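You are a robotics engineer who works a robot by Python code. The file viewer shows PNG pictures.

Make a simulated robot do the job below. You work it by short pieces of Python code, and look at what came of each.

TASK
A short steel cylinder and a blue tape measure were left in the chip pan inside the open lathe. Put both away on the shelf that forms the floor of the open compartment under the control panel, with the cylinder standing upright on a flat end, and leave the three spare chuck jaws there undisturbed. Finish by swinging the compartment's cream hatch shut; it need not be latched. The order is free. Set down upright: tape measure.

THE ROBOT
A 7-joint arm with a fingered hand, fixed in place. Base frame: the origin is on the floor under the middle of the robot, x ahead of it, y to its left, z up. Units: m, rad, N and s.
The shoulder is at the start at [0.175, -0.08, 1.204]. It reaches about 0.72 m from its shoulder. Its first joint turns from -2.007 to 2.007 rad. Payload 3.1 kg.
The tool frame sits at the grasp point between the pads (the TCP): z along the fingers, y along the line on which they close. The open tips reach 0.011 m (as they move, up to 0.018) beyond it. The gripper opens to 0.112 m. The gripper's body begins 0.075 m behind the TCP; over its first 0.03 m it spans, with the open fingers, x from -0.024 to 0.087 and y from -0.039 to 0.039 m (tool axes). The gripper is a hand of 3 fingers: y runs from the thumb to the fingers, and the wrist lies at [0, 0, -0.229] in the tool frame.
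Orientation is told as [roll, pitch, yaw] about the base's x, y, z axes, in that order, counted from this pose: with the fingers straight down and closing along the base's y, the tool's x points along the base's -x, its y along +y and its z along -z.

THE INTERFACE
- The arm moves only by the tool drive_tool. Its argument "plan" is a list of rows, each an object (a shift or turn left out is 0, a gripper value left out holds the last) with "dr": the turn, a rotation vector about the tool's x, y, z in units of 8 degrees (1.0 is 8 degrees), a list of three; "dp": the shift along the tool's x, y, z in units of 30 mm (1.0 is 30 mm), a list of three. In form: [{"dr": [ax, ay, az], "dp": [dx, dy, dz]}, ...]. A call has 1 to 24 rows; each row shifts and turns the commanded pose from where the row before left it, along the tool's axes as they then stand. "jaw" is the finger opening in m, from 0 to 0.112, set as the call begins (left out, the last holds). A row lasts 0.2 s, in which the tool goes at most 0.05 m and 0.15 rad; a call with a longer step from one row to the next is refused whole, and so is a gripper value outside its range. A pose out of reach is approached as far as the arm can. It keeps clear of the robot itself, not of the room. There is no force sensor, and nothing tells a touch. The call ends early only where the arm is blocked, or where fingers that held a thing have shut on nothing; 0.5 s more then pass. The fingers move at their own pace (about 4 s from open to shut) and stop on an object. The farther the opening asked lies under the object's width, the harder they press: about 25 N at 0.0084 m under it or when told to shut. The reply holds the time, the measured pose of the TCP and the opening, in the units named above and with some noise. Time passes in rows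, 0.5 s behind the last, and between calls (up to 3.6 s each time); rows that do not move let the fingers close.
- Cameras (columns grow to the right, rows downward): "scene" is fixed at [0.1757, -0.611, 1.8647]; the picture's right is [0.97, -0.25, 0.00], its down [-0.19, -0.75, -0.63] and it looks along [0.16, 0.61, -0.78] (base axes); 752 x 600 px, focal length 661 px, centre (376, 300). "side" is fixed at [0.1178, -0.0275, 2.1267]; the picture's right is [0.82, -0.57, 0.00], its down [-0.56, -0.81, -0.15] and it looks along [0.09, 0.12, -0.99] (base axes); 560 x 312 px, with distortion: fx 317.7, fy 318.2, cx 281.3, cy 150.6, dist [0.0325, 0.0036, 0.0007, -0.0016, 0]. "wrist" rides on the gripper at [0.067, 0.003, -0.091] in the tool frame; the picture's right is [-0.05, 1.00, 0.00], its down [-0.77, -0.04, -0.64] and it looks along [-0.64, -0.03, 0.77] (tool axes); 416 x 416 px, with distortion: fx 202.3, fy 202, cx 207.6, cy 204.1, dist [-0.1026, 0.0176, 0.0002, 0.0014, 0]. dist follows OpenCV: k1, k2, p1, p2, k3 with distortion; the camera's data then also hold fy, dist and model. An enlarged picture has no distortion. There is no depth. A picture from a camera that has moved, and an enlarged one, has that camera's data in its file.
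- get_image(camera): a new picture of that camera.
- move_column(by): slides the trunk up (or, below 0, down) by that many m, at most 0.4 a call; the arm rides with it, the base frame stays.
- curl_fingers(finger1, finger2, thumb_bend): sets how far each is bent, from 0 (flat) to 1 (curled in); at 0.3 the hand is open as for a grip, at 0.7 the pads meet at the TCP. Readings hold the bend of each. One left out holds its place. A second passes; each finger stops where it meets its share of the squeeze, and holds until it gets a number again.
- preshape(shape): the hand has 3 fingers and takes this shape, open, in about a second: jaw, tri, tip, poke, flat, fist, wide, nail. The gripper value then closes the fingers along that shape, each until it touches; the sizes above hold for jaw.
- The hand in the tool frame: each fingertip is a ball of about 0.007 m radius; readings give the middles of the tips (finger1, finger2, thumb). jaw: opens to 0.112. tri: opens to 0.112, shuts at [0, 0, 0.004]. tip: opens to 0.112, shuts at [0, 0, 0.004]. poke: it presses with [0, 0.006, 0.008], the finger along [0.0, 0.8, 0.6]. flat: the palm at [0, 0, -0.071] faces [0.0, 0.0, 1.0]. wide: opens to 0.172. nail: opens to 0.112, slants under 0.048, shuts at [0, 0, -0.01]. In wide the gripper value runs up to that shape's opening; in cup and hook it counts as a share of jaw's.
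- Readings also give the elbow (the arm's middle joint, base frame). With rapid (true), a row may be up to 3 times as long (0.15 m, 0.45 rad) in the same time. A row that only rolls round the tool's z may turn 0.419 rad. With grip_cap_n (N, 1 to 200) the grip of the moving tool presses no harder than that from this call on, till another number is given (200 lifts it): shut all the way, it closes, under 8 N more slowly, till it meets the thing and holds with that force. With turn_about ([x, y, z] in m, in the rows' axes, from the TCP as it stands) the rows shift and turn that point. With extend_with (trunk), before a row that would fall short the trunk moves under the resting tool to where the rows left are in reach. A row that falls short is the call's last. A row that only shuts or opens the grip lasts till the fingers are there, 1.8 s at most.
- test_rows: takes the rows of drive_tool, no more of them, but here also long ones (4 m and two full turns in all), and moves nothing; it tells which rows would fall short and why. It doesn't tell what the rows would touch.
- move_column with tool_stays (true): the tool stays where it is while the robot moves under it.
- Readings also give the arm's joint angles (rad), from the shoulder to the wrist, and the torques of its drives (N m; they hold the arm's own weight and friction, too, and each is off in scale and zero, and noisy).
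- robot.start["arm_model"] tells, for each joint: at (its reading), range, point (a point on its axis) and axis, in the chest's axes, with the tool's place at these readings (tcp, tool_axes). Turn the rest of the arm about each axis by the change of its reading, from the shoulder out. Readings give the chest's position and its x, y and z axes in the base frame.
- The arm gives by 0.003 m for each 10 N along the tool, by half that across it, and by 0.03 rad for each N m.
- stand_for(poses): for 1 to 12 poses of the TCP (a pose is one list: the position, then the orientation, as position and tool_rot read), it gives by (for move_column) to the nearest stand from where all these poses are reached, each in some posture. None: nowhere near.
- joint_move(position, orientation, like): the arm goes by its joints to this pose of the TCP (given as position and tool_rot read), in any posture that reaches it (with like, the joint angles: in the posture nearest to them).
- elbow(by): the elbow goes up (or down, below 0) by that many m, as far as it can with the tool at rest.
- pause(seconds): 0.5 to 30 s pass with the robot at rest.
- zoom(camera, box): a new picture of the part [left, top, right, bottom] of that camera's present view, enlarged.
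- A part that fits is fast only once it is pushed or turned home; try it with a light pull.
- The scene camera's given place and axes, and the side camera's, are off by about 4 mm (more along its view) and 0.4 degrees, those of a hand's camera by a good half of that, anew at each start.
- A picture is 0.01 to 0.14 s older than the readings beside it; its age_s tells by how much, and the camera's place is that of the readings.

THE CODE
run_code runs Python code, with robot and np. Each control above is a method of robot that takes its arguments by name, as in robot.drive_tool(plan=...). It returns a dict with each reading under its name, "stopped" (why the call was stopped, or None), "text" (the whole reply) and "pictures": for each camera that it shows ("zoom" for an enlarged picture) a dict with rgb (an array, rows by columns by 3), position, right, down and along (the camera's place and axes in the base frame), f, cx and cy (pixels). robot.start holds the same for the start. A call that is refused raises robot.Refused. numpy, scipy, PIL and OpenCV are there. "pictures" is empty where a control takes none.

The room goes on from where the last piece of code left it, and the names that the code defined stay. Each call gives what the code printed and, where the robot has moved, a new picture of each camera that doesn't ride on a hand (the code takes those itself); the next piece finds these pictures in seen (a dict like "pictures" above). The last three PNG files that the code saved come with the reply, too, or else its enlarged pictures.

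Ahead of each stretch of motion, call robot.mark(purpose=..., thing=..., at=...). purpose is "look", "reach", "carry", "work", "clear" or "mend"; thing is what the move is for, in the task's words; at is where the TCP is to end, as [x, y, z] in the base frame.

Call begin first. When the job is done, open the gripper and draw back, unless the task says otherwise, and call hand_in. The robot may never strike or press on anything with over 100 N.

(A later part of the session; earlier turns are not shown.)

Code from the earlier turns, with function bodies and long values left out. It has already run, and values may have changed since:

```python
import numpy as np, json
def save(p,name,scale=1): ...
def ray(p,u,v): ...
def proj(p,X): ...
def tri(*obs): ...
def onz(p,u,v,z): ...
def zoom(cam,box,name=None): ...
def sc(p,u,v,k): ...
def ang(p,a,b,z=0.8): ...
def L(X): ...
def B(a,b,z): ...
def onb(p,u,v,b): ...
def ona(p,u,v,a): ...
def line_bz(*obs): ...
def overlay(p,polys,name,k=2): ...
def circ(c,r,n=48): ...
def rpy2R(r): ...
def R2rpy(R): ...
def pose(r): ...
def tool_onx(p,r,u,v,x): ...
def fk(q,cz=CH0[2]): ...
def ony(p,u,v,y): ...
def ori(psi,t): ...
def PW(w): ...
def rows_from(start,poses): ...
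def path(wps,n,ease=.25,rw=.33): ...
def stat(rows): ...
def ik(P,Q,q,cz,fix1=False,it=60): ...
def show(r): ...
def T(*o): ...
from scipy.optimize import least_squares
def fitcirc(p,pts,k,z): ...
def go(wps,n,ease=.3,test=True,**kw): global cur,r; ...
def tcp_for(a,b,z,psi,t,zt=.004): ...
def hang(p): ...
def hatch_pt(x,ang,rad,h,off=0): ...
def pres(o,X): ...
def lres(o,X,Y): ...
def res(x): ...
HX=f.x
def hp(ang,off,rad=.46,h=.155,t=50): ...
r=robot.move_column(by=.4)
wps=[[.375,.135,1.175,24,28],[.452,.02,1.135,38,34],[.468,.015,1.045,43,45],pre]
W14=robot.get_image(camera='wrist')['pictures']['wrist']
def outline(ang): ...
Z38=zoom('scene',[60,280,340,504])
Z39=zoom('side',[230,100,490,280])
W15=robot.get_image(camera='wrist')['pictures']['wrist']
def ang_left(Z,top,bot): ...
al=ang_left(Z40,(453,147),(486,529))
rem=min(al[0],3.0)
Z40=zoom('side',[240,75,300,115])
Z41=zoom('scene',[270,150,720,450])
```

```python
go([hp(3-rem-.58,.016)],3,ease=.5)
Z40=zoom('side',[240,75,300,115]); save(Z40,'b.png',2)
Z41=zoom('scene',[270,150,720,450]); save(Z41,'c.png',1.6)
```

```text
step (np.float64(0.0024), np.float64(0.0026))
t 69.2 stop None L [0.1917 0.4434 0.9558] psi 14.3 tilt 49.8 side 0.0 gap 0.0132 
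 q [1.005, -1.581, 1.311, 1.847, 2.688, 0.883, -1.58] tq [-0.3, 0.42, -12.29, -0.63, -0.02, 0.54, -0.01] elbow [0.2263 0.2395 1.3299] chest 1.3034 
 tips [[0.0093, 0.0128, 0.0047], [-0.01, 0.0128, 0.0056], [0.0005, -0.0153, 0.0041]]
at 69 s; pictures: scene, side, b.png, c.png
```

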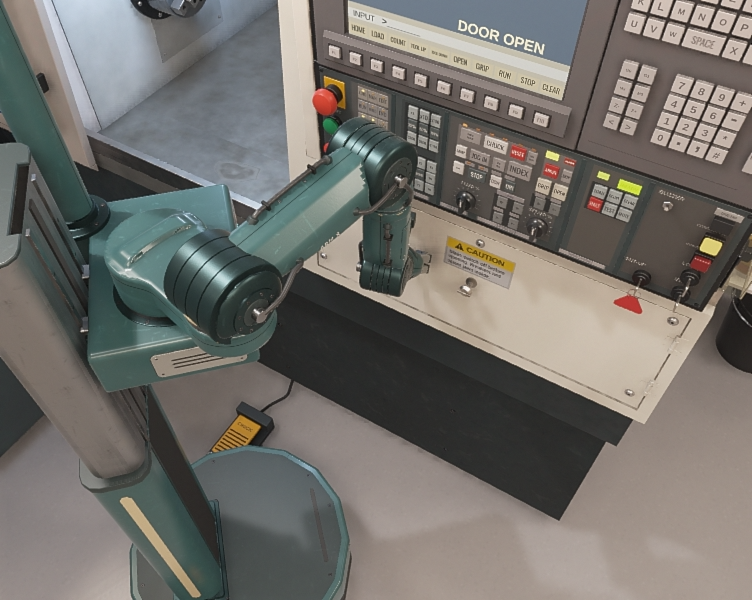

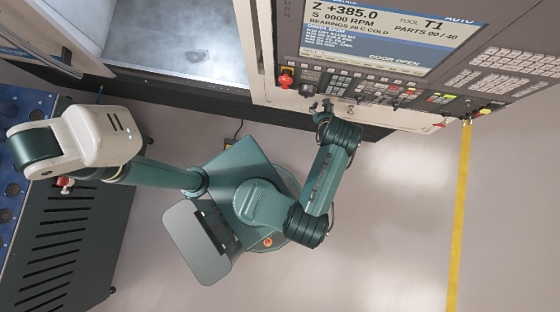

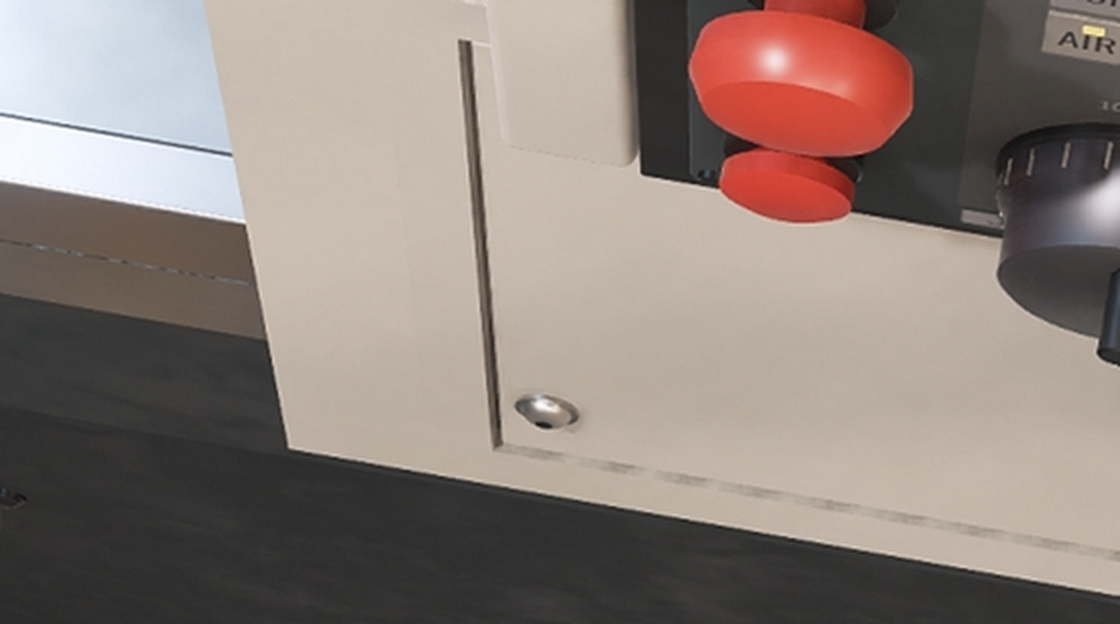

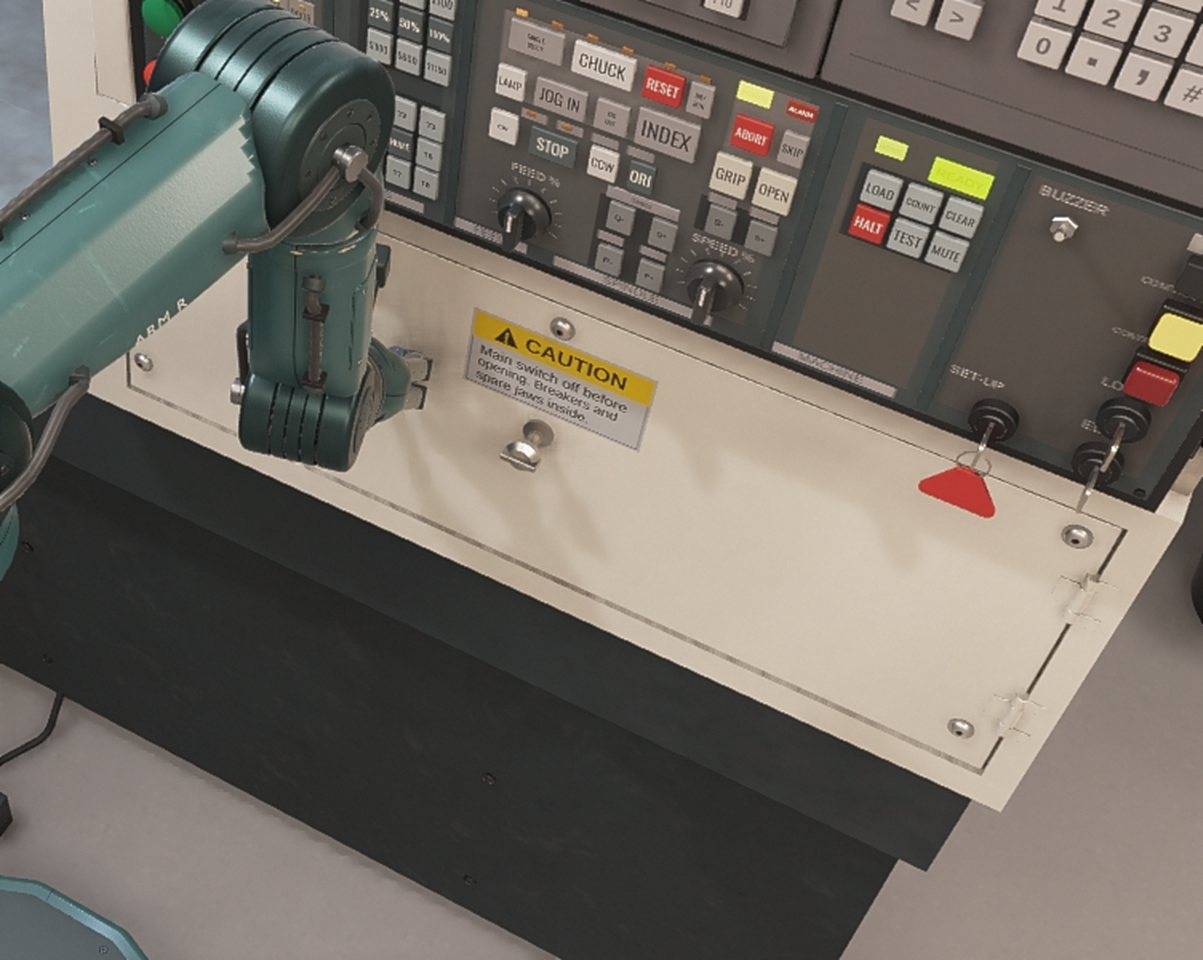

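```python
end=[.22,.31,.97,20,50]
robot.mark(purpose='clear',thing='cream hatch',at=B(*end[:3]).tolist())
go([end],10,ease=.25,jaw=.112,grip_cap_n=200)
r=robot.pause(seconds=1.5);show(r)
Z42=zoom('side',[240,75,300,115]); save(Z42,'b.png',2)
Z43=zoom('scene',[270,60,752,450]); save(Z43,'c.png',1.8)
```

```text
step (np.float64(0.0173), np.float64(0.0128))
t 72.3 stop None L [0.2198 0.3124 0.9695] psi 19.6 tilt 50.1 side 0.2 gap 0.1114 
 q [1.363, -1.569, 1.25, 2.119, 2.347, 1.025, -1.787] tq [-0.32, -0.02, -10.64, 0.01, -0.02, 0.53, -0.01] elbow [0.2868 0.1628 1.3457] chest 1.3031 
 tips [[0.0104, 0.0623, 0.0035], [-0.0098, 0.0624, 0.0037], [-0.0006, -0.0647, 0.0028]]
t 73.8 stop None L [0.2196 0.3124 0.9695] psi 19.6 tilt 50.1 side 0.2 gap 0.1114 
 q [1.363, -1.569, 1.25, 2.119, 2.349, 1.025, -1.787] tq [-0.15, 0.36, -10.55, 0.01, -0.07, 0.54, -0.03] elbow [0.2868 0.1628 1.3457] chest 1.3031 
 tips [[0.0104, 0.0623, 0.0035], [-0.0098, 0.0624, 0.0037], [-0.0006, -0.0647, 0.0028]]
at 74 s; pictures: scene, side, b.png, c.png
```

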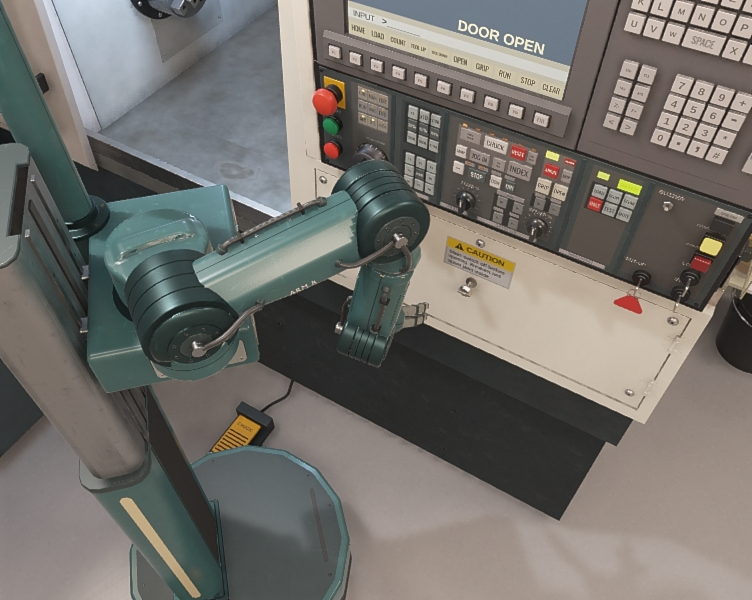

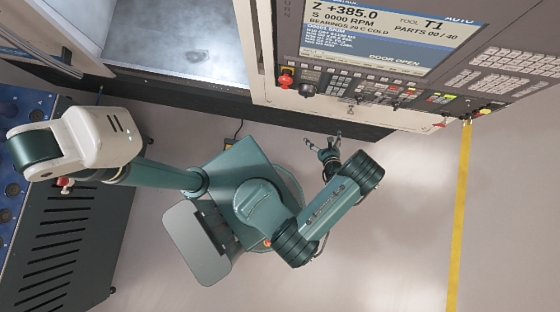

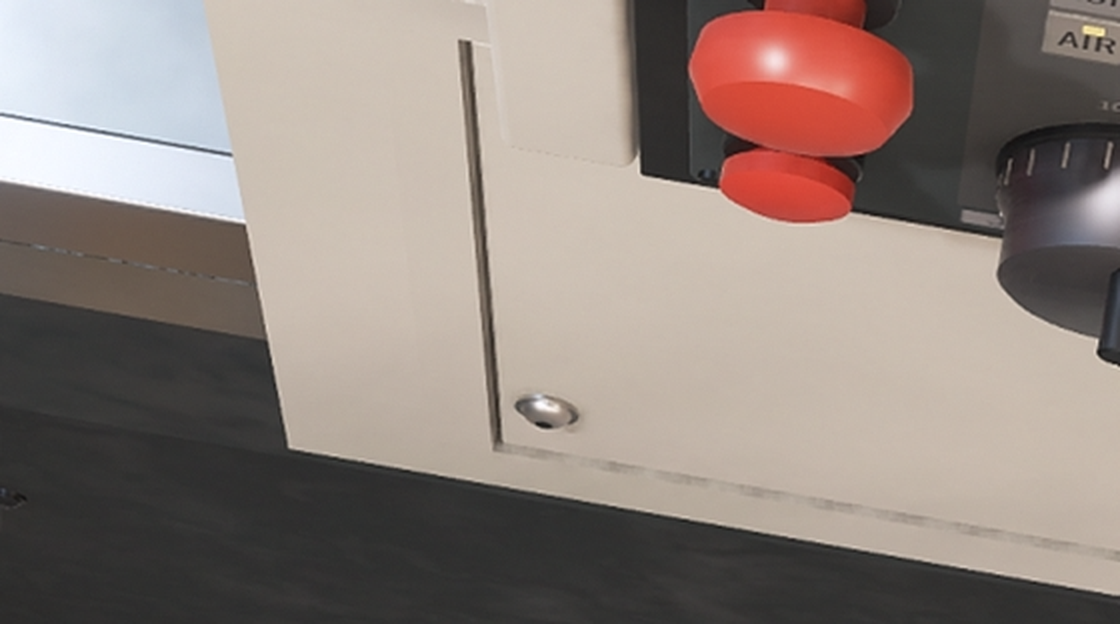

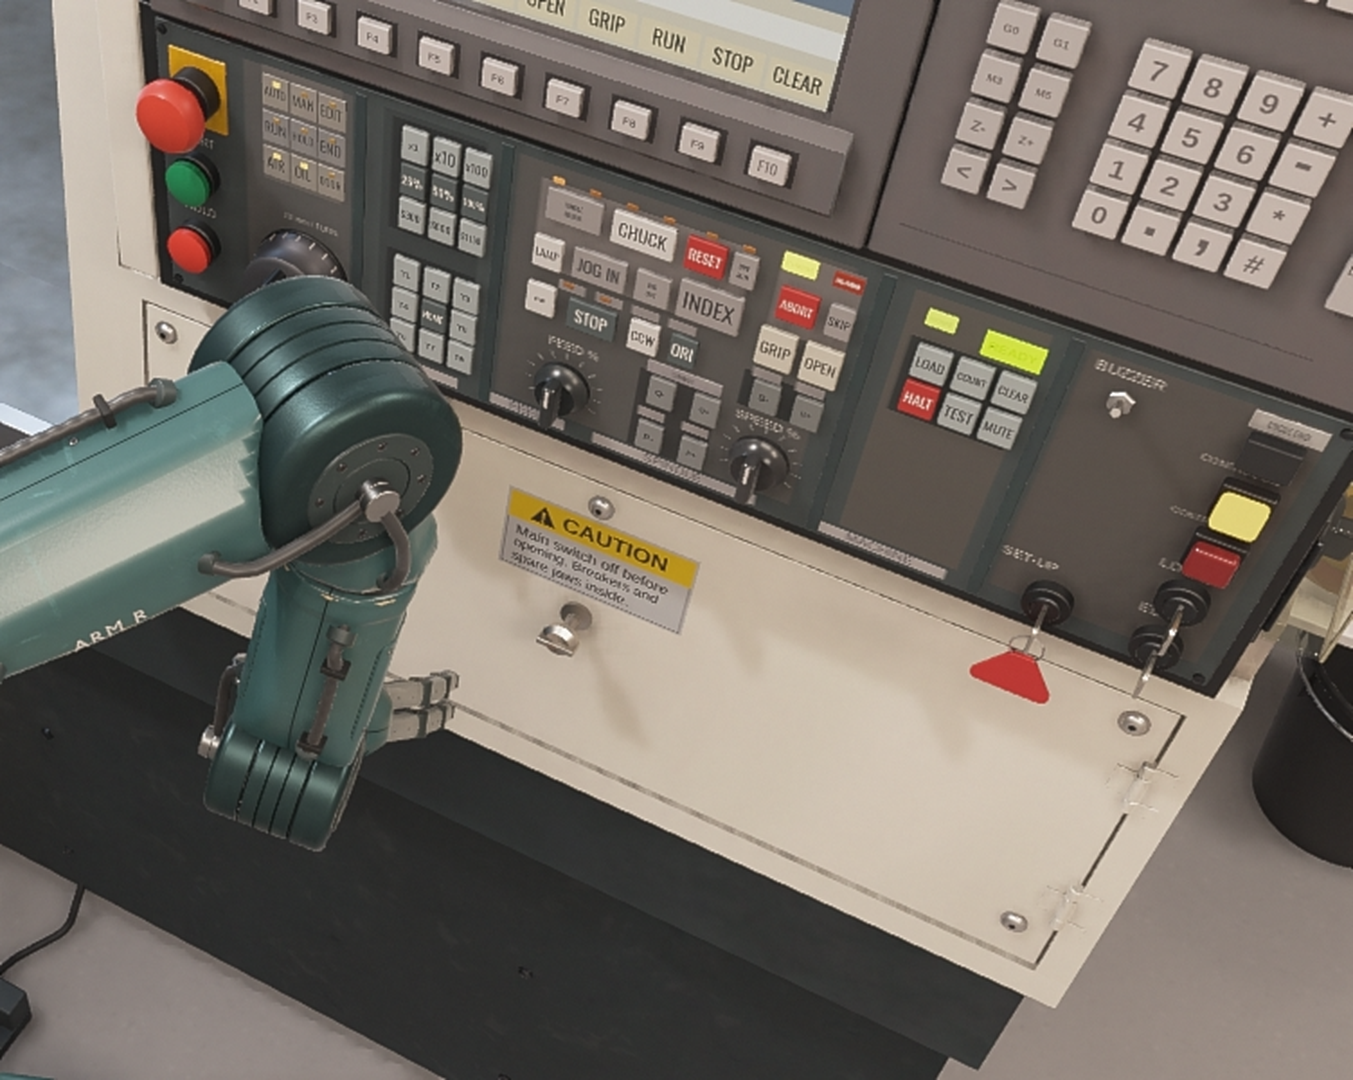

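Request:
hand_in()

```text
Handed in.
```

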